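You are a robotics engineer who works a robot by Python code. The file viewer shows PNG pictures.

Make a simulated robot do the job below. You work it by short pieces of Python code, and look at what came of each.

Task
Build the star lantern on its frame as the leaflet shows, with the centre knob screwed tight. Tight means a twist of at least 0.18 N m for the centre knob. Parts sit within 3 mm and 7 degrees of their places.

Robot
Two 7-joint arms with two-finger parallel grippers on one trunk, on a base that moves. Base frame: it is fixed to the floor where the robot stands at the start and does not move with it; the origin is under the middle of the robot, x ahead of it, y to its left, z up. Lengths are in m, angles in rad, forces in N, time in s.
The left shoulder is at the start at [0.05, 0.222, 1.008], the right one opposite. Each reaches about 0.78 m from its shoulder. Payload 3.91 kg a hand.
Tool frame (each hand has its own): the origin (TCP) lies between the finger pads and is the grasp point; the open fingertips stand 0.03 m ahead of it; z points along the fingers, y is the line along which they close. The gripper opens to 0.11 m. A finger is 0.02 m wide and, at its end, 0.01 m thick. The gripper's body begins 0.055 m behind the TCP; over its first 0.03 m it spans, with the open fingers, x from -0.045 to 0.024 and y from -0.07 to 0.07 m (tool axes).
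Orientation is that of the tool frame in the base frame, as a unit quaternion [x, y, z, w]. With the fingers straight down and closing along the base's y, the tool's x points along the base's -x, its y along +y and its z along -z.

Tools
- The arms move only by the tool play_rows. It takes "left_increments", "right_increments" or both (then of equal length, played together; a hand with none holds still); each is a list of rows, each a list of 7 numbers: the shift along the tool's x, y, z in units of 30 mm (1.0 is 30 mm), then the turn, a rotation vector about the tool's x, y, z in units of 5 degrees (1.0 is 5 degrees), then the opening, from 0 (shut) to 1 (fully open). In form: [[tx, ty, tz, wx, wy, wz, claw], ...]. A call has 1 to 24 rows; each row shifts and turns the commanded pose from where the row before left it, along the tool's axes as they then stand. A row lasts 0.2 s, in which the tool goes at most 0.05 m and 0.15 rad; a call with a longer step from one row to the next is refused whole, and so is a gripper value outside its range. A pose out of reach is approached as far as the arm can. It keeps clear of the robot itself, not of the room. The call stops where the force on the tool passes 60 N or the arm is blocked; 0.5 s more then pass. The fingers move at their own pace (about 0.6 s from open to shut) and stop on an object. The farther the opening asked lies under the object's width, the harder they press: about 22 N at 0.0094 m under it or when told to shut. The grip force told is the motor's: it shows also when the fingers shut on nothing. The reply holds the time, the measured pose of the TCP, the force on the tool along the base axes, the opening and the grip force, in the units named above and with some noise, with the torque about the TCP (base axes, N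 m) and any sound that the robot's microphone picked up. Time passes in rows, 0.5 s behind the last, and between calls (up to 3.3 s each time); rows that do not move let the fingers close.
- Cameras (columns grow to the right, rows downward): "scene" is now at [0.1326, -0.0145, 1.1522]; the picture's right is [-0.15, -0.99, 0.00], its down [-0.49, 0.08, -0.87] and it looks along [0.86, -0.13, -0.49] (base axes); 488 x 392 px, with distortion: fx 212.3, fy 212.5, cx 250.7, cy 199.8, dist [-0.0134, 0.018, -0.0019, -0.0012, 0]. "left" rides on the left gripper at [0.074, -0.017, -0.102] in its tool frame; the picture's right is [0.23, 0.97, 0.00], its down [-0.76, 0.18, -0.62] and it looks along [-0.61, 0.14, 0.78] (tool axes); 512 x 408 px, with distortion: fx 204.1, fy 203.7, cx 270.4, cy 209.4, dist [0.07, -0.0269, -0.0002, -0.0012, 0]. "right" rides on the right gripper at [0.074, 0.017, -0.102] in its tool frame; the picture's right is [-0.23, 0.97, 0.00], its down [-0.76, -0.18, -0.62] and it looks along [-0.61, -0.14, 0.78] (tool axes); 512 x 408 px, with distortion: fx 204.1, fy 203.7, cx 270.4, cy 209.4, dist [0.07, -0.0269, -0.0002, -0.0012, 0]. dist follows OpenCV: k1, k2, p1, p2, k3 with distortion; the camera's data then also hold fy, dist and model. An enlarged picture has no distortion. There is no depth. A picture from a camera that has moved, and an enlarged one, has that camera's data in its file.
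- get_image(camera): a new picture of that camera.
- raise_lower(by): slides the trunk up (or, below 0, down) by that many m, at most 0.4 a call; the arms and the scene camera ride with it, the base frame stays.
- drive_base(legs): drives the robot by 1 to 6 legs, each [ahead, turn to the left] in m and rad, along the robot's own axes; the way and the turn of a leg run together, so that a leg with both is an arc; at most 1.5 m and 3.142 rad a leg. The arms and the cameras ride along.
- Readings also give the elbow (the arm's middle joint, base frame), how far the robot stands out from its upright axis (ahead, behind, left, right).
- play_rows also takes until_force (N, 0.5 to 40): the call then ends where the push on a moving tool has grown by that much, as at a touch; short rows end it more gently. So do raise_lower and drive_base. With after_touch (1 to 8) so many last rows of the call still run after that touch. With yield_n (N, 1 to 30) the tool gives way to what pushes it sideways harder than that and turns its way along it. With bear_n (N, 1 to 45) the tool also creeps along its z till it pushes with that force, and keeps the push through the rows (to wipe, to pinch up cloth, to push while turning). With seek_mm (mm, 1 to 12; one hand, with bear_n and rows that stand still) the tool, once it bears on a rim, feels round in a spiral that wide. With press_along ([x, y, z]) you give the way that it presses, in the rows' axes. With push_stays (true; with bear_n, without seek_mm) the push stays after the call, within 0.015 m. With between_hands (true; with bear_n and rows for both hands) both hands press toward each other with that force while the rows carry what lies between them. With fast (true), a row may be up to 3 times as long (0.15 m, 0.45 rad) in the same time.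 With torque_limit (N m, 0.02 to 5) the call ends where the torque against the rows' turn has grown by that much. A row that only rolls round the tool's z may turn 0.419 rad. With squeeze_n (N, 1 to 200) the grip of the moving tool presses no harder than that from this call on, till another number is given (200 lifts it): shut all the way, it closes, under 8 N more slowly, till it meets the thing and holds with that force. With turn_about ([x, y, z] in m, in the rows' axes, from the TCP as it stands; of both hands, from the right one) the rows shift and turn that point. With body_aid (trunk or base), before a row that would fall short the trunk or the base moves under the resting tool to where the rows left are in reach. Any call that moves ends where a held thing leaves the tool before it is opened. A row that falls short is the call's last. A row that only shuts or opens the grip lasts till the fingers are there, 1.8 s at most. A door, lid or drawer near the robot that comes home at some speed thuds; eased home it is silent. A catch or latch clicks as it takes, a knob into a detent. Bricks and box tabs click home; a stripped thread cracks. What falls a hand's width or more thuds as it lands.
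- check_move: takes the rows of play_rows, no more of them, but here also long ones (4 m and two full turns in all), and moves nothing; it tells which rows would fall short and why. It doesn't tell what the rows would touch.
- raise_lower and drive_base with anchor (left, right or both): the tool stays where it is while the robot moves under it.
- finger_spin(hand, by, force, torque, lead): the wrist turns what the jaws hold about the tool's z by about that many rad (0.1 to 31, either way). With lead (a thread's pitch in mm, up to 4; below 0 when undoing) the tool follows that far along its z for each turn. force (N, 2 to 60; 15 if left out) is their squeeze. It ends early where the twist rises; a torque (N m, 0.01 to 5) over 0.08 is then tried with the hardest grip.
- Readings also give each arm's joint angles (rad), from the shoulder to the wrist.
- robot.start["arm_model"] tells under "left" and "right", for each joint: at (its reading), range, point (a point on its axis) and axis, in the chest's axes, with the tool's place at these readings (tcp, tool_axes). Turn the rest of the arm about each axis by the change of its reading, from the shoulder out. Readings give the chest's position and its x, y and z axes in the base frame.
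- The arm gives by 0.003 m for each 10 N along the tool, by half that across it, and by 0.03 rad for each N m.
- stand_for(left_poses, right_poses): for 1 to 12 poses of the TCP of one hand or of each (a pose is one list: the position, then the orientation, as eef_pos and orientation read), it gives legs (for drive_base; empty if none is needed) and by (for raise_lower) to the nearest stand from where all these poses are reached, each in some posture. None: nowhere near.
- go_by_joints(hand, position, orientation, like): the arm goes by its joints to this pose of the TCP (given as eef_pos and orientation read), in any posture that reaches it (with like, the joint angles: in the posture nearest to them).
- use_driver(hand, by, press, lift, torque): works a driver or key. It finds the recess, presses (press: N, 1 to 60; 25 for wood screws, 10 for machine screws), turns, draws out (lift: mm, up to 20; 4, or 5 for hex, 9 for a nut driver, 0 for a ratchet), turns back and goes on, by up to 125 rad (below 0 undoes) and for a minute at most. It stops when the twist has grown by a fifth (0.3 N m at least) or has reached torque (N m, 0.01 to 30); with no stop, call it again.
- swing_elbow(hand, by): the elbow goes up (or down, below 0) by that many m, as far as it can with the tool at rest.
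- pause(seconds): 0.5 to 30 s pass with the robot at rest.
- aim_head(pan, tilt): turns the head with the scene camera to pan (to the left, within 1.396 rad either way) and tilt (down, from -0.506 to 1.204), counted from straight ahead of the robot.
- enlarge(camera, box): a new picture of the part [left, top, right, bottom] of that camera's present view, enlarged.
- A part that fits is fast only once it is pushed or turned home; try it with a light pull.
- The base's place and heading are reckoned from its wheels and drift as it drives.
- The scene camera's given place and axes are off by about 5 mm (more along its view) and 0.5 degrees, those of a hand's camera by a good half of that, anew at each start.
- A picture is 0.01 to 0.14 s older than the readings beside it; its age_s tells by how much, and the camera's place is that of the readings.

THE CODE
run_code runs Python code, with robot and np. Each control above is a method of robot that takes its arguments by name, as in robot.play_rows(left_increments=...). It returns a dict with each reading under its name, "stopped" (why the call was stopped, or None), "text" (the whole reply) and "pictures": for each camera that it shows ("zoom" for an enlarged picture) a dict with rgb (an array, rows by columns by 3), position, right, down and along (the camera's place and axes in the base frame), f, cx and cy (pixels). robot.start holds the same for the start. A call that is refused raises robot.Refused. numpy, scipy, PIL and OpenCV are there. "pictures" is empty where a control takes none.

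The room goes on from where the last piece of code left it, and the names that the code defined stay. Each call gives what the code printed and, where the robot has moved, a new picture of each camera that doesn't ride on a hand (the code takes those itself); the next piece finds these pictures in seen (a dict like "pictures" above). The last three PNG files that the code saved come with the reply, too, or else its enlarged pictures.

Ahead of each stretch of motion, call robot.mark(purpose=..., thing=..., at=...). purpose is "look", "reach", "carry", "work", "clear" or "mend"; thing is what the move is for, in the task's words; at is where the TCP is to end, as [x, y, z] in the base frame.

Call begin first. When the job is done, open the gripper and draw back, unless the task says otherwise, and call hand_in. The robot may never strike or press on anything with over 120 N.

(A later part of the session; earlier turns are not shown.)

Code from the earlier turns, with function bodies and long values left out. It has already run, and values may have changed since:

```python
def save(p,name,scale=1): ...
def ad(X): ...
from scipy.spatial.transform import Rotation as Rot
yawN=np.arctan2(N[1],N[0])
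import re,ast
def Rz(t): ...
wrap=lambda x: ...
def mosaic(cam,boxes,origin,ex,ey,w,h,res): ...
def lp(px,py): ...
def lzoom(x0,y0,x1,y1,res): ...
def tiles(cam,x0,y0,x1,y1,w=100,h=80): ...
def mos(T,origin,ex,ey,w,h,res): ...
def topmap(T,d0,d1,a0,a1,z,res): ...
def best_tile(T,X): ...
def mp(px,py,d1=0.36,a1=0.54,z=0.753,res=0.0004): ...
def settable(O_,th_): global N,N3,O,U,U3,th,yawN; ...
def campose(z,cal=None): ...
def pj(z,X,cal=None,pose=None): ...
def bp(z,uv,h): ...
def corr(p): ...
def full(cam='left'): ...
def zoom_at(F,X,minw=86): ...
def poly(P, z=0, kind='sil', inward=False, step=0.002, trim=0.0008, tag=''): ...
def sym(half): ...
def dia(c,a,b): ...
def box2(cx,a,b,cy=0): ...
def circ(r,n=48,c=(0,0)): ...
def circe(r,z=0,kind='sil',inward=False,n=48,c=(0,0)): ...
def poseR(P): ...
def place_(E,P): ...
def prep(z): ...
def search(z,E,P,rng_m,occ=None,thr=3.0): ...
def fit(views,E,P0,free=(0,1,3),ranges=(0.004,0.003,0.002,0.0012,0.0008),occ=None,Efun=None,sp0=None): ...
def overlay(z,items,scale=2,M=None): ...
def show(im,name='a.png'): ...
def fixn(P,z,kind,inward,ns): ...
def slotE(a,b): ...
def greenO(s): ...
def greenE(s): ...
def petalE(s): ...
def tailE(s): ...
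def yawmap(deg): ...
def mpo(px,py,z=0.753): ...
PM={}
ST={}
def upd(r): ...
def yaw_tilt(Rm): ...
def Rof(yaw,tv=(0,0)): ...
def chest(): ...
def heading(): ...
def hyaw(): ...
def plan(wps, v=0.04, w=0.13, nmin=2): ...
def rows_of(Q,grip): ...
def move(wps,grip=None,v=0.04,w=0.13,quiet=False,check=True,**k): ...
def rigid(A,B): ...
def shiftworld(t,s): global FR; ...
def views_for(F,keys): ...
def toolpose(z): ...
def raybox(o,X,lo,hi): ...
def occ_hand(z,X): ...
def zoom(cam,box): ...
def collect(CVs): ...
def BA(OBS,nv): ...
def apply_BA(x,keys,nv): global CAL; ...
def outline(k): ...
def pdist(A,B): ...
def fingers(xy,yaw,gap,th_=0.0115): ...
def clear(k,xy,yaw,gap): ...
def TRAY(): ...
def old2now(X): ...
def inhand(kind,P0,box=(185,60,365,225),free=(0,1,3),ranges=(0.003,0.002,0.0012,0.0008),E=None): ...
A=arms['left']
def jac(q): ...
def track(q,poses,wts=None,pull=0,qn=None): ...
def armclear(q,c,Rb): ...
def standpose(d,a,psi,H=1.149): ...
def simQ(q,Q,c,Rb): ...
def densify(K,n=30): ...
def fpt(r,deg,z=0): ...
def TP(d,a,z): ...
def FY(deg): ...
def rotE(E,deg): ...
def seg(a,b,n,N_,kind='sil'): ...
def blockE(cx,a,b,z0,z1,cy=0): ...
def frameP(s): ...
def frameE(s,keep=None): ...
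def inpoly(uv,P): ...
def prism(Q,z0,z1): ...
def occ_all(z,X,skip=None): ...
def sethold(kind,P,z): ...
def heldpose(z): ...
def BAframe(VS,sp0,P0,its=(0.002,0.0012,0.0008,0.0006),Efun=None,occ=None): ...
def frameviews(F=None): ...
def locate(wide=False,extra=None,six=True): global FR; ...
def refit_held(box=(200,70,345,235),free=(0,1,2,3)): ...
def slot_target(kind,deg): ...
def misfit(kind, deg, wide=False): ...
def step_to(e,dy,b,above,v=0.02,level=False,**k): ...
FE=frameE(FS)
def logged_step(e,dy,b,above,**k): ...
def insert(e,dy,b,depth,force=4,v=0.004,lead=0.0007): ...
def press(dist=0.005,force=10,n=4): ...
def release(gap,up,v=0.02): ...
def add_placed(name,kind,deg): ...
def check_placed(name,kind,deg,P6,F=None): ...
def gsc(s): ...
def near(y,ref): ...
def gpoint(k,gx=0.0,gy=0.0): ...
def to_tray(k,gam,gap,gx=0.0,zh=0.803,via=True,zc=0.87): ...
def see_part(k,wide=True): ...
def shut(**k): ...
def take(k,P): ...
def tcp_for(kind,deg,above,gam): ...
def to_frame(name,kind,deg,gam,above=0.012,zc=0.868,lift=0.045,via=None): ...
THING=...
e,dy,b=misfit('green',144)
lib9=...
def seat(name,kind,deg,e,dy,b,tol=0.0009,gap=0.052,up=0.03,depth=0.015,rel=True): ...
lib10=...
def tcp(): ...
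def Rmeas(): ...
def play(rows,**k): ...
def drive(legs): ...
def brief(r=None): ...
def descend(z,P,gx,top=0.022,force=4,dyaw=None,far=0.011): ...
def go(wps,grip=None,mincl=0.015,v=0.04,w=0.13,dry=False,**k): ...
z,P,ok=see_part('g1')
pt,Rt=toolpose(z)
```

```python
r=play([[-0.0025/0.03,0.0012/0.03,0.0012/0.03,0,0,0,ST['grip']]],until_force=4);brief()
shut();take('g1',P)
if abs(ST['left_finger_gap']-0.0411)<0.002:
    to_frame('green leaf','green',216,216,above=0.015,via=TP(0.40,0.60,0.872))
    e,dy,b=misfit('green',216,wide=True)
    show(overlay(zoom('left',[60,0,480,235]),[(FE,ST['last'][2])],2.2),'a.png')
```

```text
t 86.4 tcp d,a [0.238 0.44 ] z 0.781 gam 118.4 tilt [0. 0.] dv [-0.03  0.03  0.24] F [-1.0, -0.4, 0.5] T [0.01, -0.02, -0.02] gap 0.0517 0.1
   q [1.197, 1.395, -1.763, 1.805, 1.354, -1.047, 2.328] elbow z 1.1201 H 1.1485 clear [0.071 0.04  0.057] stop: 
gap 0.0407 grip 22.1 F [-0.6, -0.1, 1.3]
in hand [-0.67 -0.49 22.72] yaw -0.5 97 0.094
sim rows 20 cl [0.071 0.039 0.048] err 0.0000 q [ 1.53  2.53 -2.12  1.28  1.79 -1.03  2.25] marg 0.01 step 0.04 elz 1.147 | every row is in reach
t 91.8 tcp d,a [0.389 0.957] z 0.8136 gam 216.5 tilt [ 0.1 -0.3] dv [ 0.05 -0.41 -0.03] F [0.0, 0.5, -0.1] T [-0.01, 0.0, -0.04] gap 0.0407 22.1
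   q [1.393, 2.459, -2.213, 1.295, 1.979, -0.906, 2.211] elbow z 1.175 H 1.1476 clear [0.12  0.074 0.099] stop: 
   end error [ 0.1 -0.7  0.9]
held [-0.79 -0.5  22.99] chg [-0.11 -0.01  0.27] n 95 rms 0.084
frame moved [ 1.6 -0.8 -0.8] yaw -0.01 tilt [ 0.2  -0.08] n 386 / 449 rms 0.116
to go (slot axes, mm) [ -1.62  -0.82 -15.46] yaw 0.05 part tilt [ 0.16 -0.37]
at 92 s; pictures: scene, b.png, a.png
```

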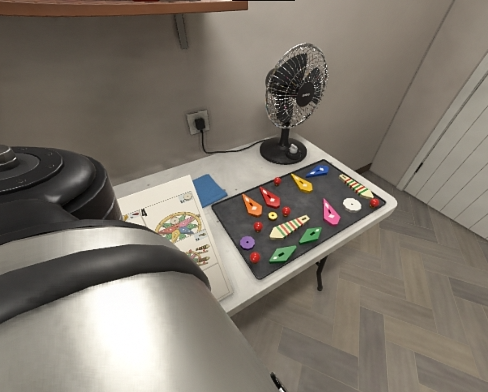

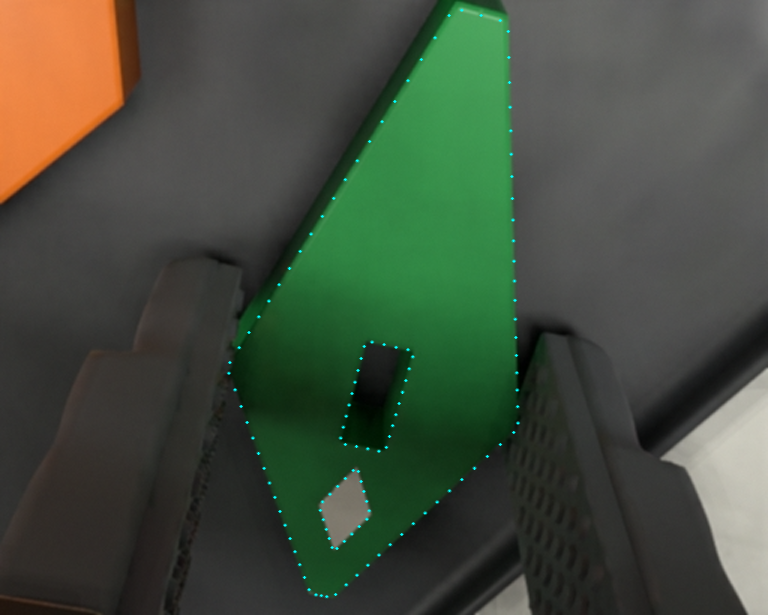

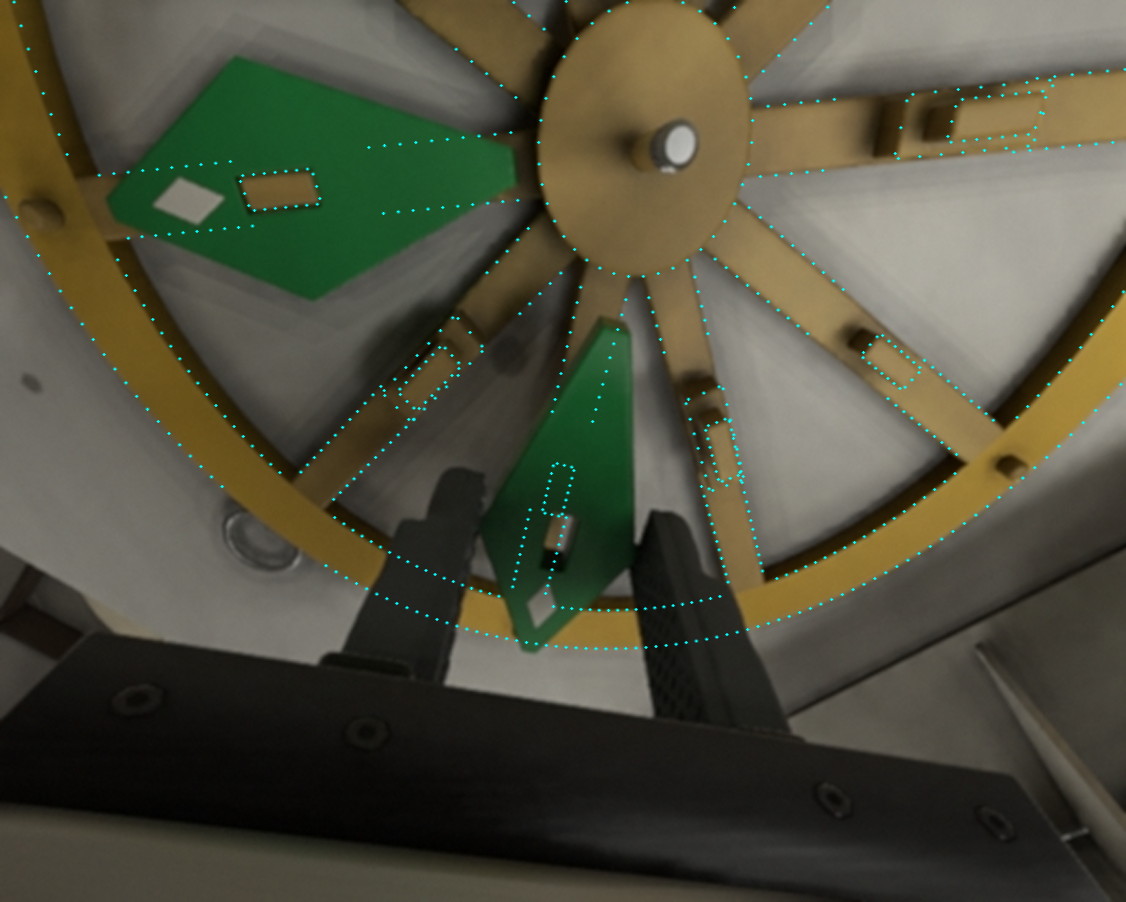

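```python
ok=seat('green leaf','green',216,e,dy,b,up=0.075)
```

```text
held [-0.86 -0.46 23.09] chg [-0.08  0.03  0.1 ] n 96 rms 0.098
frame moved [-1.1  0.6  0.3] yaw -0.04 tilt [ 0.11 -0.1 ] n 344 / 391 rms 0.11
to go (slot axes, mm) [ 0.94  0.42 -3.16] yaw 0.08 part tilt [ 0.1  -0.36]
held [-0.87 -0.46 23.12] chg [-0.01  0.    0.03] n 97 rms 0.091
frame moved [ 0.2 -1.3 -0.5] yaw 0.02 tilt [ 0.12 -0.04] n 325 / 377 rms 0.103
to go (slot axes, mm) [ 0.1  -0.01 -3.  ] yaw 0.04 part tilt [ 0.07 -0.32]
t 94.8 tcp d,a [0.39  0.956] z 0.7869 gam 216.7 tilt [ 0.  -0.3] dv [-0.02 -0.15 -0.17] F [0.4, 0.2, -0.8] T [0.05, -0.02, 0.01] gap 0.0407 22.0
   q [1.478, 2.426, -2.288, 1.23, 1.963, -0.88, 2.201] elbow z 1.1559 H 1.1477 clear [0.098 0.06  0.097] stop: stopped in row 5 (left hand): the force on the tool changed by as much as w
held [-1.13 -0.39 23.46] chg [-0.25  0.07  0.34] n 88 rms 0.099
frame moved [-0.   1.5 -0.3] yaw -0.05 tilt [0.21 0.  ] n 279 / 327 rms 0.085
to go (slot axes, mm) [-0.17  0.05 12.06] yaw 0.18 part tilt [ 0.22 -0.33]
t 97.5 tcp d,a [0.389 0.956] z 0.8607 gam 216.7 tilt [ 0.2 -0.3] dv [ 0.15 -0.15 -0.04] F [0.0, -0.6, 0.2] T [0.03, -0.03, -0.02] gap 0.0517 0.2
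   q [1.278, 2.508, -2.087, 1.363, 2.009, -0.976, 2.218] elbow z 1.2062 H 1.1478 clear [0.148 0.104 0.105] stop: 
frame moved [ 0.7 -0.1  1.2] yaw 0.04 tilt [ 0.04 -0.12] n 426 / 524 rms 0.175
green216 off (mm) [ 0.   -0.19  0.35] yaw -0.09 92 0.1
at 98 s; pictures: scene, a.png, b.png
```

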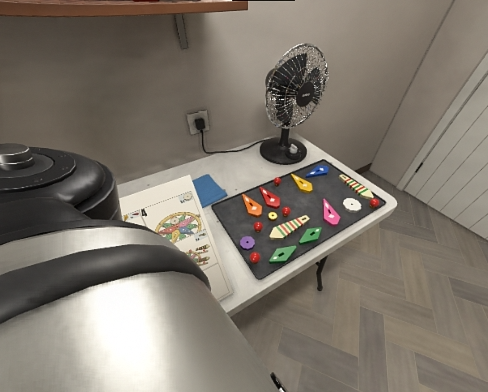

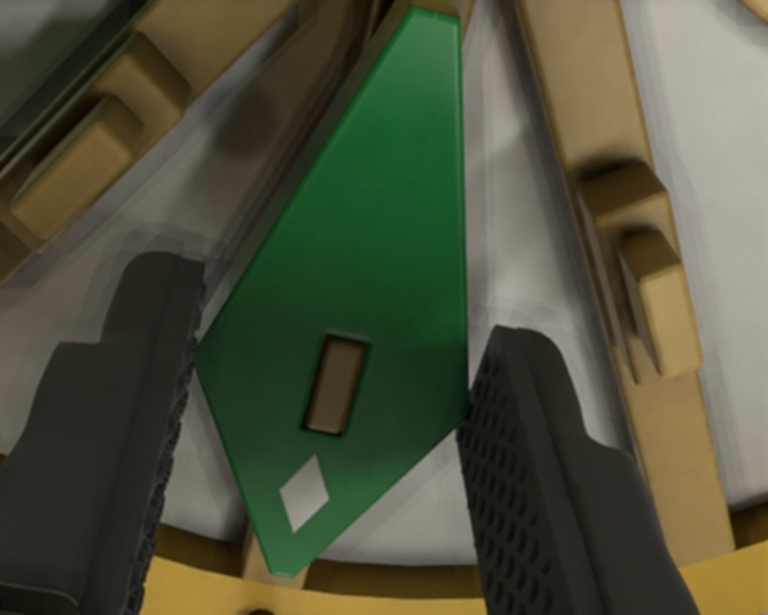

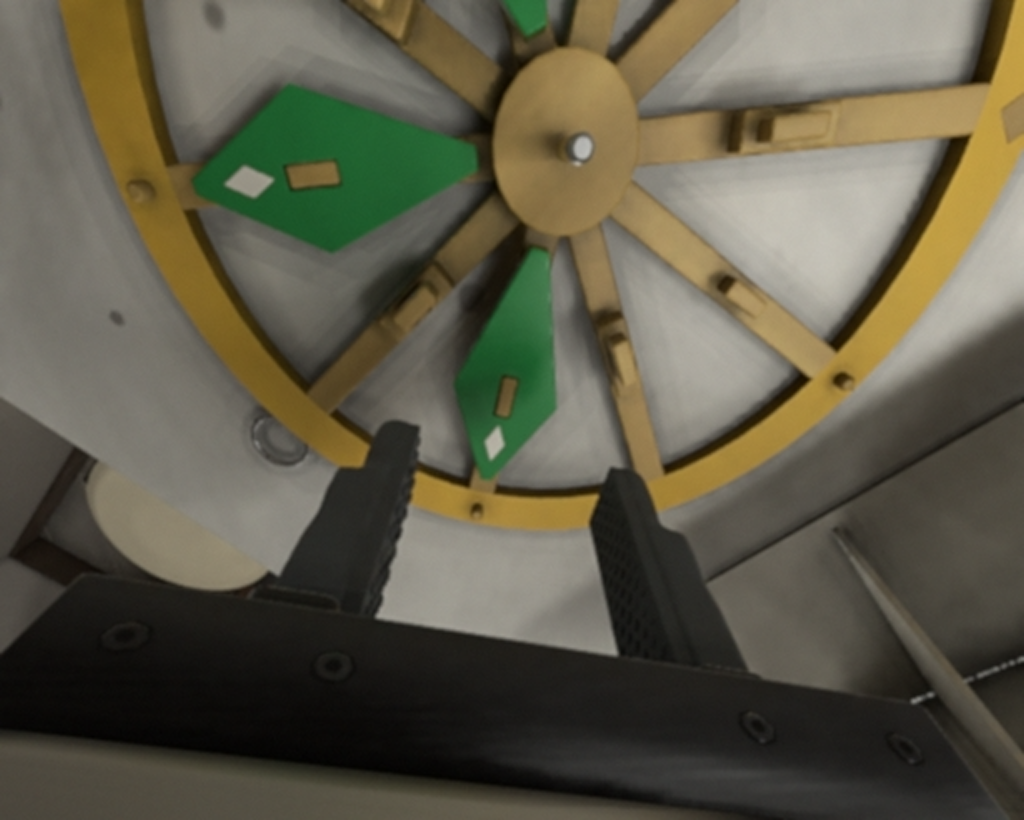

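```python
lib11=r'''
def move(wps,grip=None,v=0.04,w=0.13,quiet=False,check=False,**k):
    if grip is None: grip=ST['grip']
    Q=plan(wps,v,w);rows=rows_of(Q,grip);ST['grip']=rows[-1][6];assert len(rows)<=24
    r=play(rows,**k);ST['yawc']=Q[-1][3] if not r['stopped'] else Q[len(Q)//2][3]
    if not quiet: brief()
    return r
def go(wps,grip=None,mincl=0.015,v=0.04,w=0.13,dry=False,**k):
    for v_,w_ in ((v,w),(max(v,0.045),0.14),(0.049,0.148),(0.055,0.17),(0.06,0.2),(0.065,0.22)):
        Q=plan(wps,v_,w_)
        if len(Q)<=25: break
    if w_>0.15: k['fast']=True
    c,Rb=chest();Qd=np.stack([np.interp(np.linspace(0,len(Q)-1,3*len(Q)),np.arange(len(Q)),Q[:,j]) for j in range(6)],1)
    s=simQ(np.array(ST['left_joint angles']),Qd,c,Rb);ST['sim']=s;ST['Qd']=Qd
    t=robot.check_move(left_increments=rows_of(Q,0.5)[:24])['text']
    print('sim rows',len(Q)-1,'w',w_,'cl',s['cl'].round(3),'err %.4f'%s['err'],'q',s['q'].round(2),'marg %.2f'%s['marg'].min(),'step %.2f'%s['step'],'elz %.3f'%s['el'][2],'|',t)
    if dry: return
    if s['cl'].min()<mincl or 'every row is in reach' not in t or s['err']>0.004: raise Exception('not played')
    if callable(grip): grip=grip(np.linspace(0,1,len(Q))[1:])
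    r=move(wps,grip=grip,v=v_,w=w_,**k);print('   end error',((tcp()[0]-Q[-1][:3])*1000).round(1))
    if r['stopped']: raise Exception('stopped')
    return r
def vias_for(xy,zc):
    a,d=ad(xy)
    if d<0.2 and a>0.25: return [TP(0.40,0.58,zc),TP(0.27,min(a,0.43),zc)]
    return [TP(0.385,0.56,zc)]
def spread(p0,y0,pts,y1,end):
    P=np.array([p0]+pts+[end]);s=np.cumsum(np.linalg.norm(np.diff(P[:,:2],axis=0),axis=1));return [(p,y0+(y1-y0)*si/s[-1]) for p,si in zip(pts,s)]
def to_tray(k,gam,gap,gx=0.0,zh=0.803,vias=None,zc=0.87,pre=(),dry=False,y=None,tv=(0,0)):
    if y is None: y=near(PM[k][3] if abs(wrap(PM[k][3]-FY(gam)))<1.57 else PM[k][3]+np.pi,FY(gam))
    xy=gpoint(k,gx);y0=hyaw();p=tcp()[0];V=vias_for(xy,zc) if vias is None else vias
    last=V[-1] if V else p;u=(last[:2]-xy);u*=min(0.03/np.linalg.norm(u),0.3);top=np.r_[xy+u,max(0.85,zh+0.035)]
    w=list(pre)+spread(pre[-1][0] if pre else p,y0,V,y,top)+[(top,y,tv),(np.r_[xy,zh+0.018],y,tv),(np.r_[xy,zh],y,tv)]
    if not dry: robot.mark(purpose='reach',thing=THING[k],at=[*xy,0.778])
    go(w,grip=gap/0.11,dry=dry)
def carry(name,p1,y,tv,final,zc=0.872,lift=0.045,vias=None,dry=False):
    p=tcp()[0];y0=hyaw();tv0=yaw_tilt(tcp()[1])[1];V=vias_for(p,zc)[::-1] if vias is None else vias
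    u=(V[-1] if V else p)[:2]-p1[:2];u*=min(0.025/np.linalg.norm(u),0.3);top=np.r_[p1[:2]+u,max(zc-0.004,p1[2]+0.025)]
    w=[(p+[0,0,lift],y0,tv0)]+[(a,b,(np.array(tv0)+tv)/2) for a,b in spread(p,y0,V,y,top)]+[(top,y,tv),(np.r_[p1[:2],p1[2]+0.014],y,tv),(p1,y,tv)]
    if not dry: robot.mark(purpose='carry',thing=name,at=[float(x) for x in final])
    go(w,dry=dry)
def to_frame(name,kind,deg,gam,above=0.015,**k):
    p1,y,tv=tcp_for(kind,deg,above,gam);carry(name,p1,y,tv,p1-[0,0,above+0.012],**k)
'''
open('/tmp/lib11.py','w').write(lib11);exec(lib11)
for k in ('g2','g3','t1','purple','b1','b2','b5','knob'):
    pass
to_tray('g2',1,0.054,dry=True)
```

```text
sim rows 22 w 0.2 cl [0.034 0.019 0.078] err 0.0000 q [ 1.15  1.   -1.63  2.04  1.17 -1.31  0.91] marg 0.06 step 0.05 elz 1.074 | every row is in reach
at 98 s; pictures: scene
```

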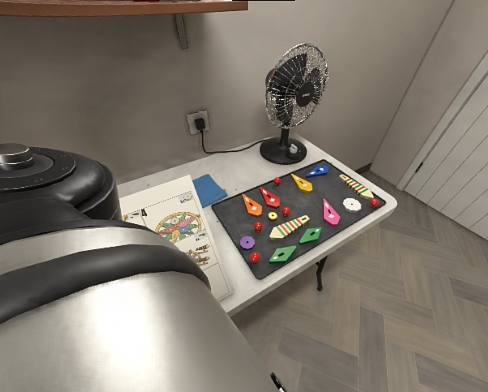

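```python
def simswing(q,by):
    q=q.copy();z0=A.fk(q)[2][3][2];p0,R0_=A.fk(q)[:2]
    for i in range(300):
        p,R_,J=jac(q);n=np.linalg.svd(J)[2][-1];dz=A.fk(q+n*1e-3)[2][3][2]-A.fk(q)[2][3][2];n*=np.sign(dz*by)
        q2=track(q+n*0.02,[(p0,R0_)])[0][0]
        if ((q2>A.hi-0.03)|(q2<A.lo+0.03)).any(): break
        q=q2
        if (A.fk(q)[2][3][2]-z0)/by>=1: break
    return q
c,Rb=chest();q0=np.array(ST['left_joint angles']);y0=hyaw();p0=tcp()[0]
yg=near(PM['g2'][3]+np.pi,FY(0));xy=gpoint('g2')
mid=TP(0.33,0.45,0.87);ym=FY(60)
s1=simQ(q0,densify([np.r_[p0,y0,0,0],np.r_[TP(0.40,0.62,0.87),(y0*0.4+ym*0.6),0,0],np.r_[mid,ym,0,0]],40),c,Rb);print(s1['cl'],s1['q'],s1['el'][2])
for by in (0.001,0.04,0.07):
    q1=simswing(s1['q'],by)
    s2=simQ(q1,densify([np.r_[mid,ym,0,0],np.r_[TP(0.08,0.398,0.85),yg,0,0],np.r_[xy,0.82,yg,0,0],np.r_[xy,0.778,yg,0,0]],40),c,Rb);print(by,q1.round(2),s2['cl'],s2['q'],s2['el'][2],s2['marg'].min())
```

```text
[0.0854 0.1035 0.0821] [ 1.2245  1.5573 -1.5086  1.6633  1.5391 -1.2885  0.9413] 1.140825766991818
0.001 [ 1.51  1.56 -1.79  1.66  1.54 -1.28  0.94] [0.0468 0.0301 0.0512] [ 1.3005  0.9541 -1.8942  1.9918  1.1774 -1.1541  0.9574] 1.0915693968460058 0.4164881446017339
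0.04 [ 2.22  1.55 -2.52  1.66  1.56 -1.27  0.94] [0.0888 0.0805 0.0512] [ 1.7193  0.7651 -2.4419  1.9917  1.3181 -0.8314  1.0857] 1.1657616748159583 0.02533187803247694
0.07 [ 2.22  1.55 -2.52  1.66  1.56 -1.27  0.94] [0.0888 0.0805 0.0512] [ 1.7193  0.7651 -2.4419  1.9917  1.3181 -0.8314  1.0857] 1.1657616748159583 0.02533187803247694
at 98 s; pictures: none, as the robot has not moved
```

```python
def swing(by):
    r=upd(robot.swing_elbow(hand='left',by=by));brief()
robot.mark(purpose='reach',thing='green leaf',at=[*xy,0.78])
e1=TP(0.16,0.395,0.865);V=[TP(0.40,0.60,0.872),TP(0.30,0.44,0.87)]
go(spread(p0,y0,V,FY(30),e1)+[(e1,FY(30))],grip=0.054/0.11,mincl=0.03)
swing(0.055)
to_tray('g2',1,0.054,vias=[])
z,P,ok=see_part('g2');print(ok);save(full(),'b.png',2)
```

```text
sim rows 24 w 0.148 cl [0.068 0.056 0.076] err 0.0000 q [ 1.25  1.28 -1.52  1.98  1.38 -1.37  1.02] marg 0.06 step 0.03 elz 1.116 | every row is in reach
t 102.9 tcp d,a [0.158 0.394] z 0.8689 gam 30.0 tilt [-0.3 -0.2] dv [-0.29 -0.18 -0.02] F [0.1, 0.4, -0.5] T [0.01, 0.01, -0.01] gap 0.0541 0.0
   q [1.211, 1.278, -1.471, 1.988, 1.37, -1.391, 1.03] elbow z 1.1129 H 1.1482 clear [0.067 0.056 0.094] stop: 
   end error [-1.6  1.3  3.9]
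t 104.2 tcp d,a [0.158 0.394] z 0.8692 gam 30.0 tilt [-0.3 -0. ] dv [-0.29 -0.18 -0.02] F [-0.1, -0.2, 0.8] T [0.01, -0.03, -0.01] gap 0.0541 0.1
   q [1.829, 1.225, -2.196, 1.988, 1.489, -1.187, 1.059] elbow z 1.167 H 1.1481 clear [0.102 0.08  0.094] stop: 
sim rows 7 w 0.13 cl [0.09  0.073 0.086] err 0.0000 q [ 1.63  0.89 -2.22  2.04  1.3  -1.02  1.02] marg 0.35 step 0.04 elz 1.147 | every row is in reach
t 106.2 tcp d,a [0.055 0.401] z 0.7993 gam 1.5 tilt [-0.2 -0.1] dv [-0.22 -0.07  0.37] F [-0.1, -0.6, -0.8] T [-0.01, -0.03, -0.06] gap 0.0541 0.0
   q [1.583, 0.925, -2.175, 2.044, 1.278, -1.049, 1.009] elbow z 1.1382 H 1.1481 clear [0.084 0.064 0.091] stop: 
   end error [ 5.3 -2.  -3.7]
g2 vs map [ 0.3 -1.6  1.5 -2. ] n 101 / 101 rms 0.143
True
at 106 s; pictures: scene, a.png, b.png
```

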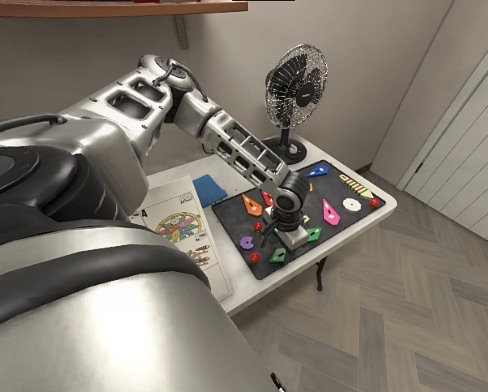

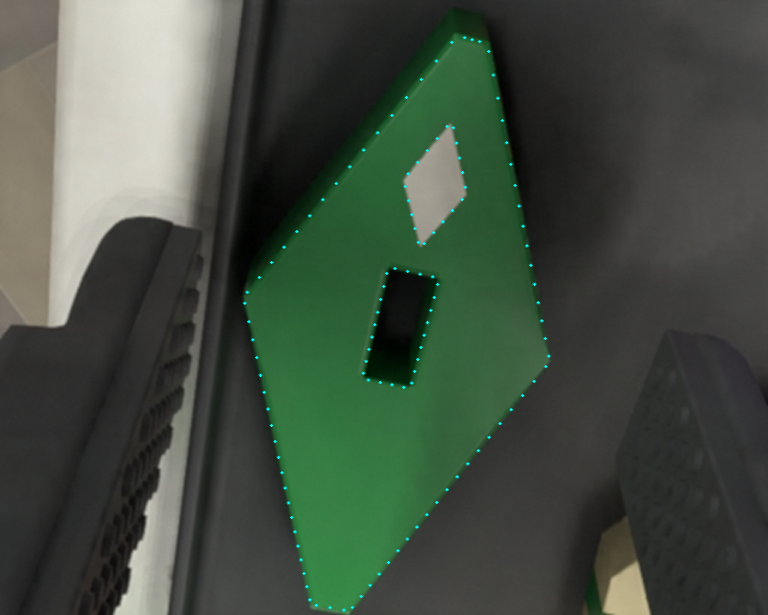

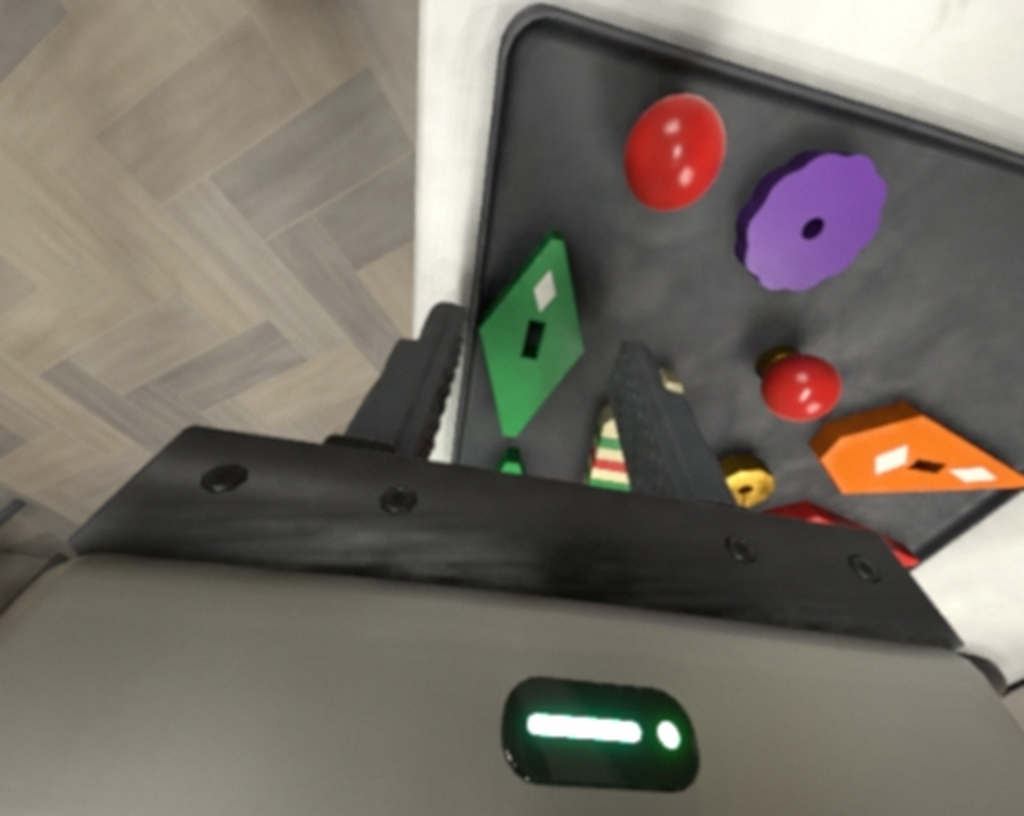

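```python
lib12=r'''
ELOG=[]
def play(rows,**k):
    q0=np.array(ST['left_joint angles']);r=upd(robot.play_rows(left_increments=rows,**k));n=len(rows)
    if r['stopped']:
        m=re.search(r'row (\d+)',r['stopped']);n=int(m.group(1)) if m else n
    Rc=ST['Rc'];pc=ST['pc'].copy();pm=np.array(ST['left_eef_pos']);tot=0
    for row in rows[:n]:
        st=Rc@np.array(row[:3])*0.03;pc=pc+st;tot+=np.linalg.norm(st);Rc=Rc@Rot.from_rotvec(np.radians(5)*np.array(row[3:6])).as_matrix()
    if r['stopped'] or 'bear_n' in k:
        if r['stopped'] and 'row\'s line' in r['stopped'] and np.linalg.norm(st)>1e-6: u=st/np.linalg.norm(st);pc=pc+u*((pm-pc)@u)
        else: pc=pm.copy()
    dv=Rot.from_matrix(Rmeas()@Rc.T).as_rotvec();ST['dv']=np.degrees(dv).round(2);ST['dp']=((pm-pc)*1000).round(1)
    ELOG.append((tot,ST['dp'],ST['dv'],np.array(ST['left_joint angles']),q0))
    reset=np.linalg.norm(dv)>0.025 or (r['stopped'] and 'measured one' in r['stopped'])
    ST['Rc']=Rot.from_rotvec(dv*(1 if reset else 0.15)).as_matrix()@Rc
    ST['pc']=pc+(pm-pc)*(1 if np.linalg.norm(pm-pc)>0.01 else 0.4 if tot>0.2 else 0.15)
    return r
def tcp(): return ST['pc'].copy(),ST['Rc']
def lag(z=None):
    m=np.array(ST['left_eef_pos'])
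    if z is not None: m=(m+toolpose(z)[0])/2
    return m-ST['pc']
def drive(legs):
    h0=heading();y0=hyaw();l=lag();r=upd(robot.drive_base(legs=[[float(a),float(b)] for a,b in legs]));dh=wrap(heading()-h0)
    ST['Rc']=Rz(dh)@ST['Rc'];ST['yawc']=y0-h0+heading();dv=Rot.from_matrix(Rmeas()@ST['Rc'].T).as_rotvec();ST['Rc']=Rot.from_rotvec(dv*0.3).as_matrix()@ST['Rc'];ST['pc']=np.array(ST['left_eef_pos'])-0.5*Rz(dh)@l
    print('stand d,a',ad(chest()[0])[::-1],'psi %.1f'%np.degrees(wrap(heading()-yawN)),r['stopped']);return r
def brief(r=None):
    p=np.array(ST['left_eef_pos']);y,tv=yaw_tilt(Rmeas());e=np.array(ST['left_elbow'])
    print('t',ST['clock'],'tcp d,a',ad(p)[::-1],'z',p[2],'gam %.1f'%np.degrees(hyaw()-FY(0)),'tilt',np.degrees(tv).round(1),'dp',ST.get('dp'),'dv',ST.get('dv'),'F',ST['left_ft_force'],'T',ST['left_torque'],'gap',ST['left_finger_gap'],ST['left_gripper_force'])
    print('   q',ST['left_joint angles'],'elbow z',e[2],'H',ST['chest position'][2],'clear',armclear(np.array(ST['left_joint angles']),*chest())[0].round(3),'stop:',(ST['stopped'] or '')[:75])
    ex=[l for l in ST['text'].split('\n') if not l.startswith(('clock','left_','right_','trunk','robot x','stands','chest','head','stops so','left joints allow','stopped in row'))]
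    if ex: print('   ',ex)
def descend(z,P,gx,top=0.022,force=4,dyaw=None,far=0.011):
    pt,Rt=toolpose(z);yt=yaw_tilt(Rt)[0];g=P[:3]+Rz(P[3])@[gx,0,0]+[0,0,top];d=g-pt+0.6*lag(z)
    dy=(wrap(2*(P[3]-yt))/2) if dyaw is None else dyaw
    p,Rr=tcp();tv=yaw_tilt(Rr)[1];print('descend',(d*1000).round(1),'lag',(lag(z)*1000).round(1),'yaw %.1f'%np.degrees(dy))
    if np.linalg.norm(d[:2])>far: raise Exception('too far off')
    big=np.linalg.norm(d[:2])>0.004
    ts=[(0.6,0.05),(1,0.15),(1,0.4),(1,0.7),(1,1)] if big else [(0.6,0.2),(1,0.4),(1,0.6),(1,0.8),(1,1)]
    y=hyaw()+dy;K=[np.r_[p,hyaw(),tv]]+[np.r_[p+np.r_[d[:2]*s,d[2]*t],hyaw()+dy*s,tv] for s,t in ts]
    r=play(rows_of(np.array(K),ST['grip']),until_force=force);ST['yawc']=y;brief();return r
def step_to(e,dy,b,above,v=0.02,**k):
    p,Rt=tcp();y,tv=yaw_tilt(Rt);z=ST['last'][0];pt=toolpose(z)[0]
    d=e+[0,0,above]+Rz(dy)@(pt-b)-(pt-b)
    if np.linalg.norm(d)>0.007: d=d+0.6*lag(z)
    return move([(p+d,hyaw()+dy,tv)],v=v,**k)
def rel_part(k):
    z,P,ok=see_part(k);pt,Rt=toolpose(z);o=Rt.T@(P[:3]-pt);print('in tool',(o*1000).round(1),'yaw %.1f'%np.degrees(wrap(P[3]-yaw_tilt(Rt)[0])));return z,P,o,ok
'''
open('/tmp/lib12.py','w').write(lib12);exec(lib12)
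ST['pc']=np.array(ST['left_eef_pos'])-np.array([0.0028,-0.0005,0])
r=descend(z,P,0.0,top=0.0235)
z,P,o,ok=rel_part('g2')
```

```text
descend [ -2.5  -0.1 -19.2] lag [ 2.3 -0.4  0.8] yaw -0.3
t 107.7 tcp d,a [0.051 0.399] z 0.7811 gam 1.3 tilt [-0.1 -0. ] dp [1.8 1.8 1. ] dv [-0.07 -0.02 -0.04] F [-0.2, -0.4, 0.0] T [-0.01, 0.03, -0.02] gap 0.0541 0.2
   q [1.511, 0.901, -2.143, 2.005, 1.241, -1.038, 1.012] elbow z 1.1232 H 1.1461 clear [0.071 0.054 0.089] stop: 
g2 vs map [ 0.5 -1.1 -0.1 -2.1] n 99 / 105 rms 0.125
in tool [-0.7  1.6 22.9] yaw -179.8
at 108 s; pictures: scene, a.png
```

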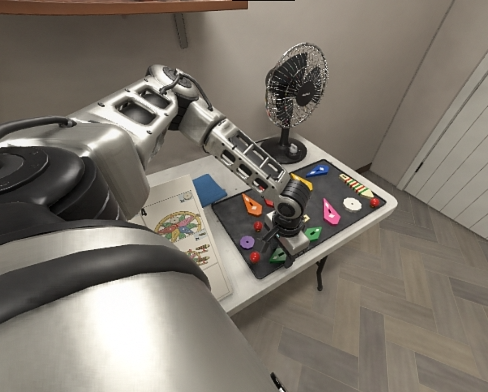

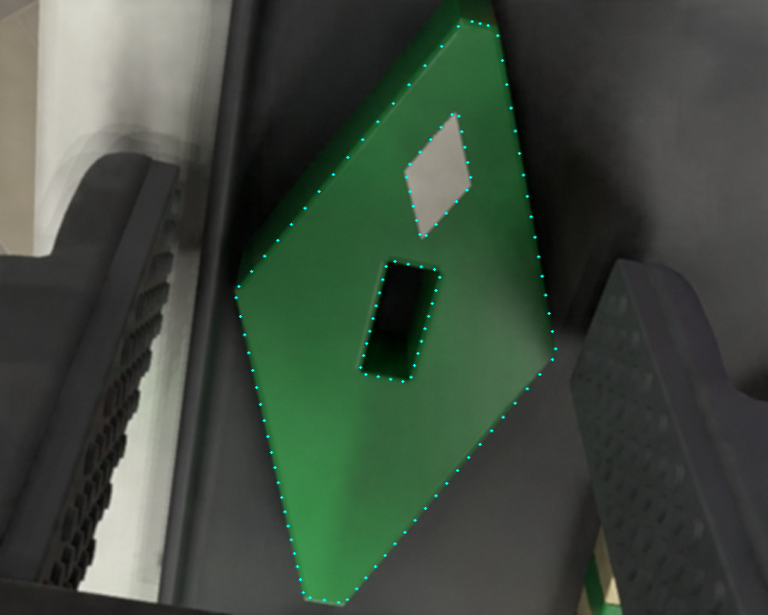

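```python
play([[0,0.001/0.03,-0.0004/0.03,0,0,0,ST['grip']]])
shut();take('g2',P)
if abs(ST['left_finger_gap']-0.0411)<0.002:
    to_frame('green leaf','green',288,108)
    e,dy,b=misfit('green',288,wide=True)
    show(overlay(zoom('left',[60,0,480,235]),[(FE,ST['last'][2])],2.2),'a.png')
```

```text
gap 0.0407 grip 21.8 F [0.5, -1.6, 2.7]
in hand [-0.79 -0.52 22.49] yaw -179.2 97 0.105
sim rows 23 w 0.13 cl [0.049 0.049 0.063] err 0.0000 q [ 1.4   2.52 -2.12  1.65  1.67 -0.92  0.71] marg 0.01 step 0.15 elz 1.174 | every row is in reach
t 114.9 tcp d,a [0.355 0.872] z 0.8116 gam 107.1 tilt [0.  0.1] dp [-1.2  0.5 -0.9] dv [ 0.05  0.32 -0.15] F [-0.6, 0.3, -0.1] T [0.0, 0.03, -0.03] gap 0.0407 22.1
   q [1.239, 2.438, -2.169, 1.655, 1.848, -0.761, 0.668] elbow z 1.2086 H 1.147 clear [0.145 0.077 0.063] stop: 
   end error [-0.5  0.2 -0.3]
held [-1.08 -0.54 23.13] chg [-0.29 -0.02  0.64] n 100 rms 0.109
frame moved [-2.9  2.2  0.4] yaw 0.02 tilt [-0.26 -0.22] n 288 / 322 rms 0.128
to go (slot axes, mm) [  1.87  -0.14 -14.19] yaw 0.13 part tilt [0.06 0.34]
at 115 s; pictures: scene, b.png, a.png
```

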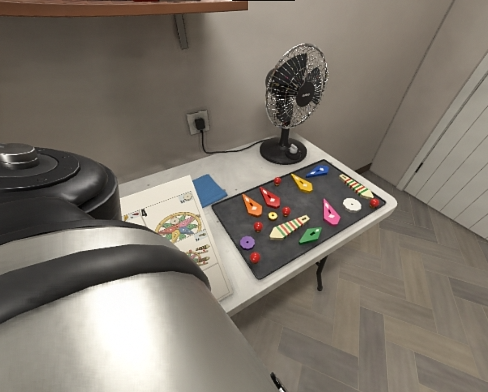

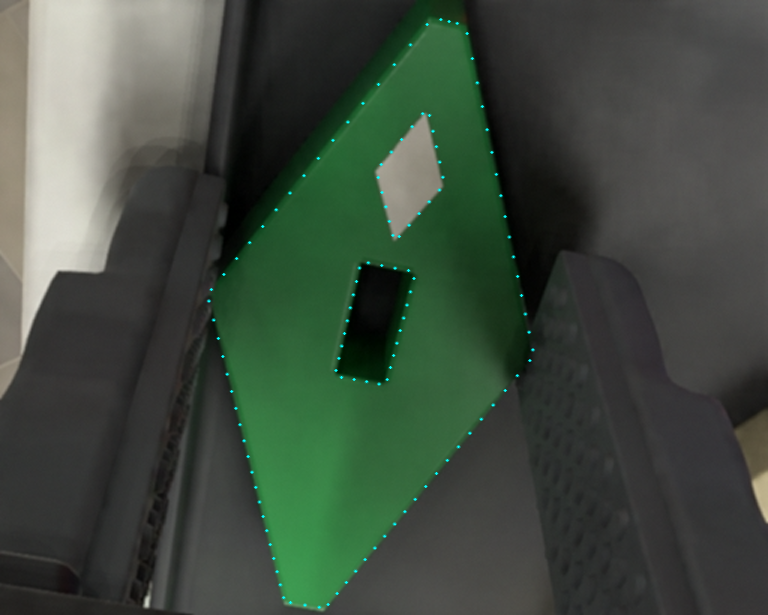

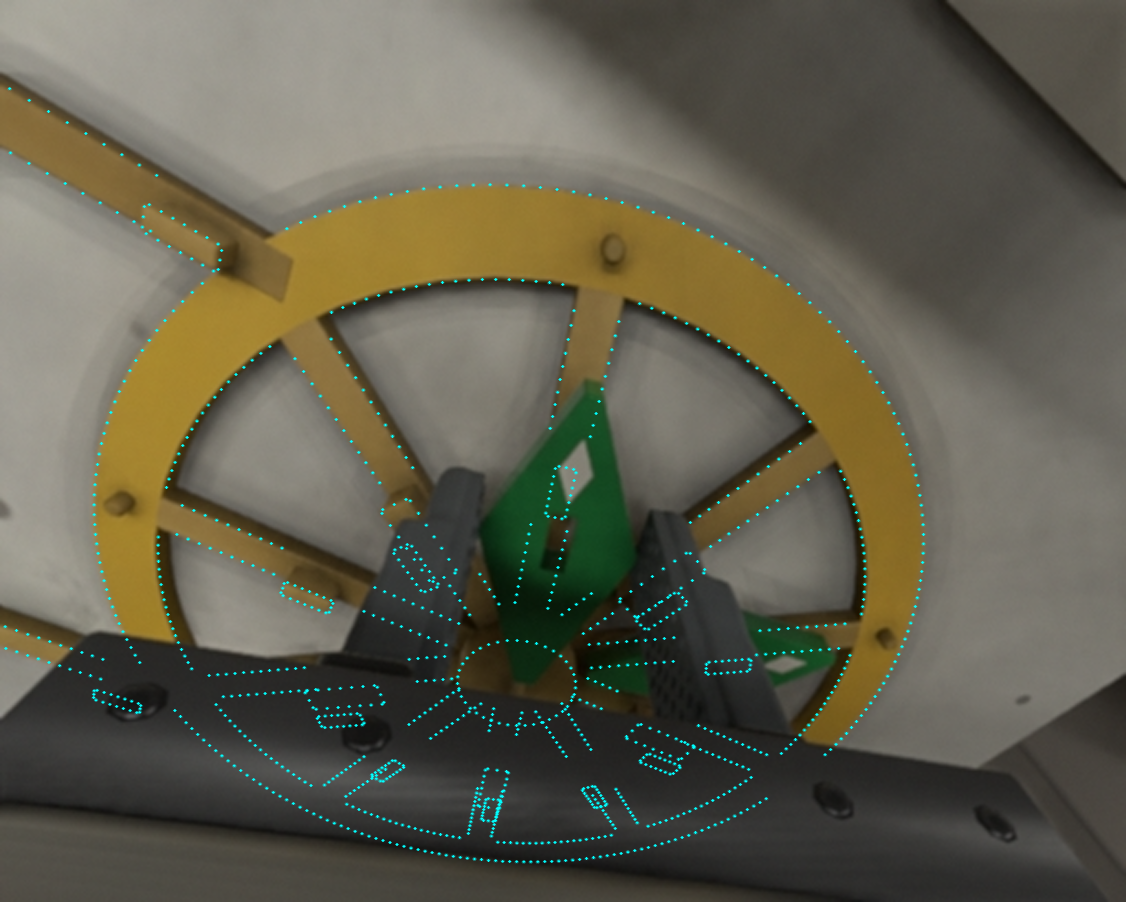

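```python
ok=seat('green leaf','green',288,e,dy,b,up=0.07)
```

```text
held [-1.05 -0.55 23.08] chg [ 0.03 -0.01 -0.06] n 100 rms 0.096
frame moved [ 1.1 -0.4 -0.9] yaw 0.00 tilt [-0.22 -0.35] n 279 / 313 rms 0.122
to go (slot axes, mm) [ 1.13 -0.34 -3.13] yaw 0.15 part tilt [0.14 0.24]
held [-1.03 -0.56 23.02] chg [ 0.02 -0.01 -0.05] n 99 rms 0.09
frame moved [ 0.4  1.4 -0.7] yaw -0.04 tilt [-0.24 -0.3 ] n 277 / 311 rms 0.14
to go (slot axes, mm) [ 0.36  0.47 -1.94] yaw 0.18 part tilt [0.16 0.29]
t 117.8 tcp d,a [0.352 0.871] z 0.7871 gam 107.5 tilt [0. 0.] dp [-0.4 -0.7  0. ] dv [-0.01  0.09  0.02] F [-0.5, -0.6, 0.4] T [0.01, -0.01, 0.01] gap 0.0407 22.3
   q [1.295, 2.395, -2.253, 1.618, 1.827, -0.712, 0.689] elbow z 1.1937 H 1.1469 clear [0.131 0.065 0.059] stop: stopped in row 5 (left hand): the force on the tool changed by as much as w
held [-0.92 -0.57 22.67] chg [ 0.1  -0.01 -0.35] n 90 rms 0.107
frame moved [-0.9 -2.1  1.6] yaw 0.20 tilt [-0.35 -0.32] n 259 / 287 rms 0.146
to go (slot axes, mm) [-0.05 -0.12 10.58] yaw -0.17 part tilt [0.04 0.29]
NOT seated
at 118 s; pictures: scene, a.png
```

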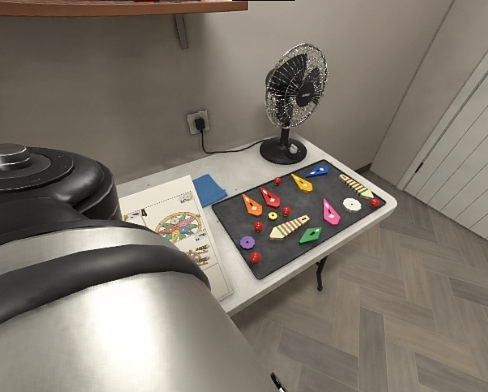

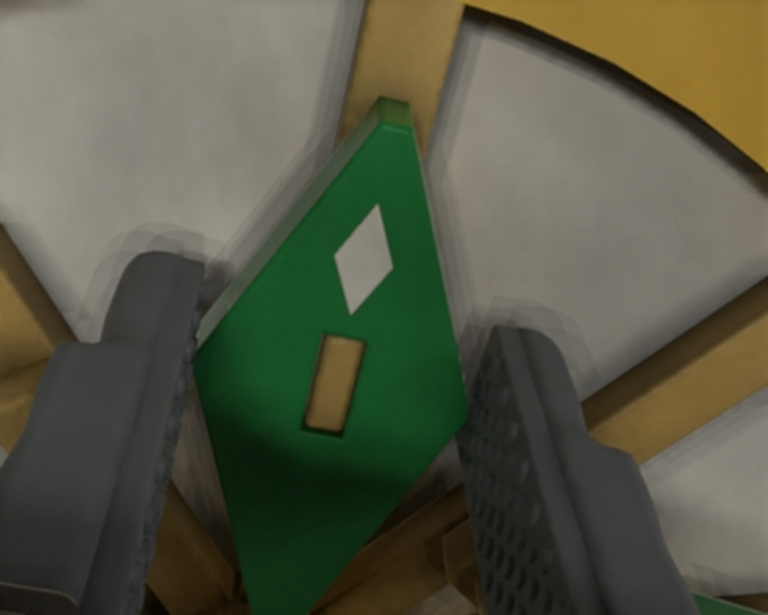

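```python
lib13=r'''
def letgo(name,kind,deg,gap=0.052,up=0.07):
    robot.mark(purpose='clear',thing=name,at=[float(x) for x in tcp()[0]+[0,0,up]]);release(gap,up,v=0.025);add_placed(kind+str(deg),kind,deg)
    P6,V=locate();z,P=check_placed(kind+str(deg),kind,deg,P6);show(overlay(zoom('left',[60,0,480,235]),[],2),'b.png')
def seat(name,kind,deg,e,dy,b,tol=0.0011,gap=0.052,up=0.07,depth=0.015,rel=True):
    for i in range(4):
        if np.linalg.norm(e[:2])<tol and -e[2]<0.0055 and abs(dy)<0.02: break
        step_to(e,dy,b,0.0025 if np.linalg.norm(e[:2])<0.005 else 0.004,v=0.008,quiet=True);e,dy,b=misfit(kind,deg)
    else:
        print('NOT aligned');return False
    insert(e,dy,b,depth);e,dy,b=misfit(kind,deg);show(overlay(zoom('left',[200,100,360,228]),[],1.5),'a.png')
    if e[2]<0.0101: print('NOT seated');return False
    if rel: letgo(name,kind,deg,gap,up)
    return True
'''
open('/tmp/lib13.py','w').write(lib13);exec(lib13)
letgo('green leaf','green',288)
to_tray('g3',6,0.052,dry=True)
```

```text
t 119.8 tcp d,a [0.352 0.871] z 0.8574 gam 107.3 tilt [ 0.1 -0.1] dp [-0.8 -0.9  0.3] dv [ 0.06 -0.07  0.02] F [0.1, 0.0, 0.6] T [-0.01, -0.01, 0.02] gap 0.0518 0.0
   q [1.04, 2.477, -2.056, 1.74, 1.993, -0.744, 0.627] elbow z 1.2532 H 1.1492 clear [0.17  0.107 0.065] stop: 
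frame moved [-0.5  0.8 -1.2] yaw 0.01 tilt [-0.28 -0.21] n 329 / 380 rms 0.162
green288 off (mm) [-0.36 -0.22  0.7 ] yaw 0.06 97 0.074
sim rows 24 w 0.13 cl [-0.     0.018  0.066] err 0.0000 q [ 1.07  0.7  -1.35  1.52  1.2  -1.44  0.69] marg 0.09 step 0.04 elz 1.038 | every row is in reach
at 120 s; pictures: scene, b.png
```

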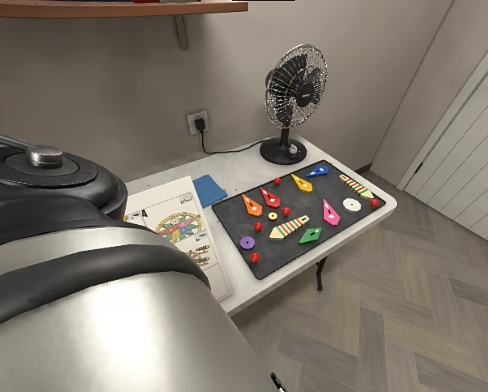

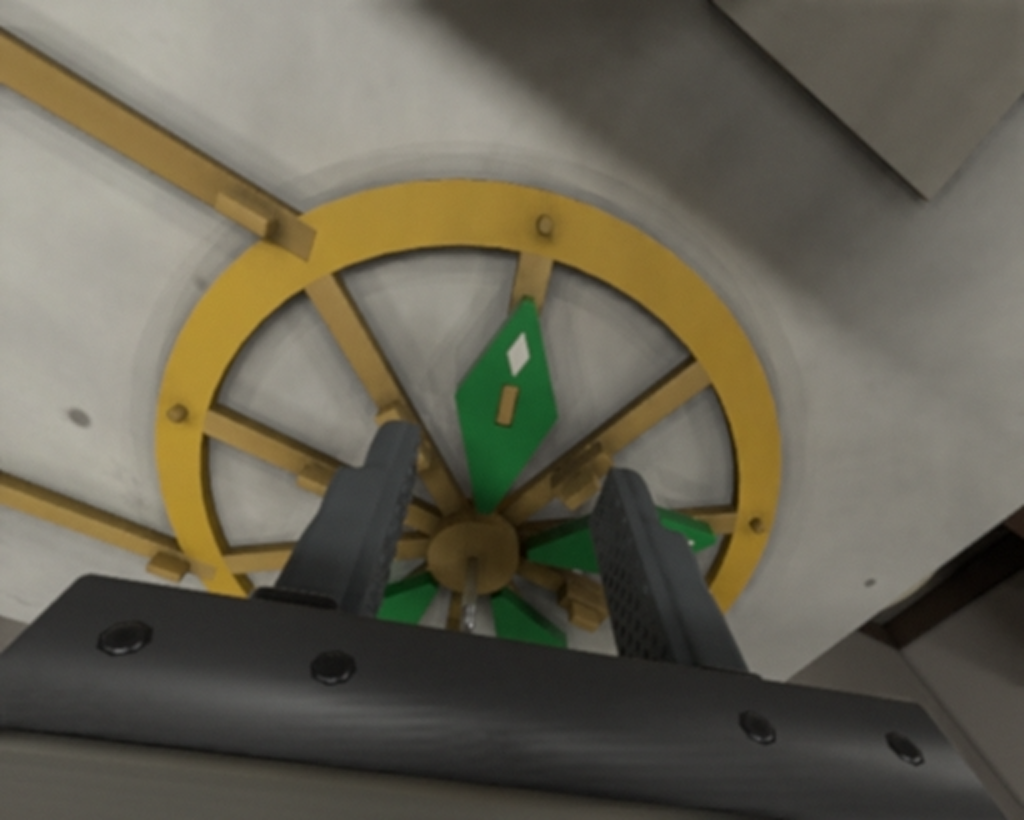

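```python
lib14=r'''
def best_swing(extra=0.025,cands=(0,-0.03,-0.05,-0.07,-0.09,0.03,0.05)):
    Qd=ST['Qd'];Qd=np.r_[Qd,[Qd[-1]-[0,0,extra*t,0,0,0] for t in (0.5,1)]];c,Rb=chest();q0=np.array(ST['left_joint angles']);out=[]
    for by in cands:
        q=simswing(q0,by) if by else q0;s=simQ(q,Qd,c,Rb);out.append((by,s['cl'][:2].min()))
        print('  swing',by,'q1 %.2f'%q[0],'cl',s['cl'].round(3),'end q',s['q'].round(2),'marg %.2f'%s['marg'].min(),'step %.2f'%s['step'],'err %.4f'%s['err'])
    return out
'''
open('/tmp/lib14.py','w').write(lib14);exec(lib14)
best_swing()
```

```text
swing 0 q1 1.04 cl [-0.008  0.011  0.066] end q [ 1.03  0.68 -1.37  1.47  1.17 -1.39  0.67] marg 0.09 step 0.04 err 0.0000
  swing -0.03 q1 1.17 cl [0.012 0.03  0.066] end q [ 1.14  0.69 -1.53  1.47  1.26 -1.31  0.71] marg 0.04 step 0.04 err 0.0000
  swing -0.05 q1 1.17 cl [0.012 0.03  0.066] end q [ 1.14  0.69 -1.53  1.47  1.26 -1.31  0.71] marg 0.04 step 0.04 err 0.0000
  swing -0.07 q1 1.17 cl [0.012 0.03  0.066] end q [ 1.14  0.69 -1.53  1.47  1.26 -1.31  0.71] marg 0.04 step 0.04 err 0.0000
  swing -0.09 q1 1.17 cl [0.012 0.03  0.066] end q [ 1.14  0.69 -1.53  1.47  1.26 -1.31  0.71] marg 0.04 step 0.04 err 0.0000
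  swing 0.03 q1 0.79 cl [-0.036 -0.018  0.066] end q [ 0.8   0.61 -1.    1.47  0.96 -1.57  0.58] marg 0.19 step 0.05 err 0.0000
  swing 0.05 q1 0.53 cl [0.147 0.121 0.066] end q [-1.16  2.58  0.49  1.74  1.89 -0.71  0.73] marg -0.01 step 0.15 err 0.0725
at 120 s; pictures: none, as the robot has not moved
```

```python
xy=gpoint('g3');p0=tcp()[0];y0=hyaw()
robot.mark(purpose='reach',thing='green leaf',at=[*xy,0.78])
e1=TP(0.20,0.36,0.875);V=[TP(0.40,0.62,0.875),TP(0.33,0.47,0.875)]
go(spread(p0,y0,V,FY(25),e1)+[(e1,FY(25))],grip=0.052/0.11,mincl=0.025)
swing(0.055)
to_tray('g3',6,0.052,vias=[])
z,P,ok=see_part('g3');print(ok);save(full(),'b.png',2)
```

```text
sim rows 17 w 0.13 cl [0.054 0.065 0.066] err 0.0000 q [ 1.05  1.21 -1.21  1.77  1.37 -1.48  0.76] marg 0.09 step 0.03 elz 1.095 | every row is in reach
t 123.8 tcp d,a [0.202 0.357] z 0.8758 gam 25.0 tilt [0.  0.2] dp [-1.1 -3.1  0.8] dv [0.05 0.16 0.07] F [-0.2, 0.2, 0.4] T [0.05, -0.01, -0.01] gap 0.0518 0.0
   q [1.077, 1.211, -1.223, 1.765, 1.384, -1.487, 0.756] elbow z 1.0947 H 1.1453 clear [0.053 0.065 0.113] stop: 
   end error [-0.4 -1.2  0.3]
t 125.4 tcp d,a [0.202 0.357] z 0.8759 gam 25.0 tilt [0.  0.2] dp [-1.1 -3.1  0.8] dv [0.05 0.16 0.07] F [0.1, -0.5, 0.1] T [-0.02, 0.0, 0.02] gap 0.0518 0.0
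   q [1.587, 1.215, -1.864, 1.761, 1.524, -1.293, 0.777] elbow z 1.1434 H 1.1487 clear [0.088 0.093 0.115] stop: 
sim rows 7 w 0.13 cl [0.064 0.085 0.113] err 0.0000 q [ 1.42  0.7  -1.88  1.53  1.47 -1.17  0.76] marg 0.69 step 0.03 elz 1.108 | every row is in reach
t 127.2 tcp d,a [0.056 0.28 ] z 0.8014 gam 5.8 tilt [ 0.3 -0.5] dp [ 2.9  3.5 -1.6] dv [ 0.29 -0.5  -0.19] F [-0.1, 0.2, -0.7] T [0.02, 0.02, -0.01] gap 0.0518 0.1
   q [1.431, 0.691, -1.89, 1.527, 1.477, -1.166, 0.759] elbow z 1.1051 H 1.1473 clear [0.064 0.085 0.202] stop: 
   end error [ 0.4  0.5 -0.2]
g3 vs map [ 1.5 -0.7 -0.  -6. ] n 95 / 101 rms 0.1
True
at 127 s; pictures: scene, a.png, b.png
```

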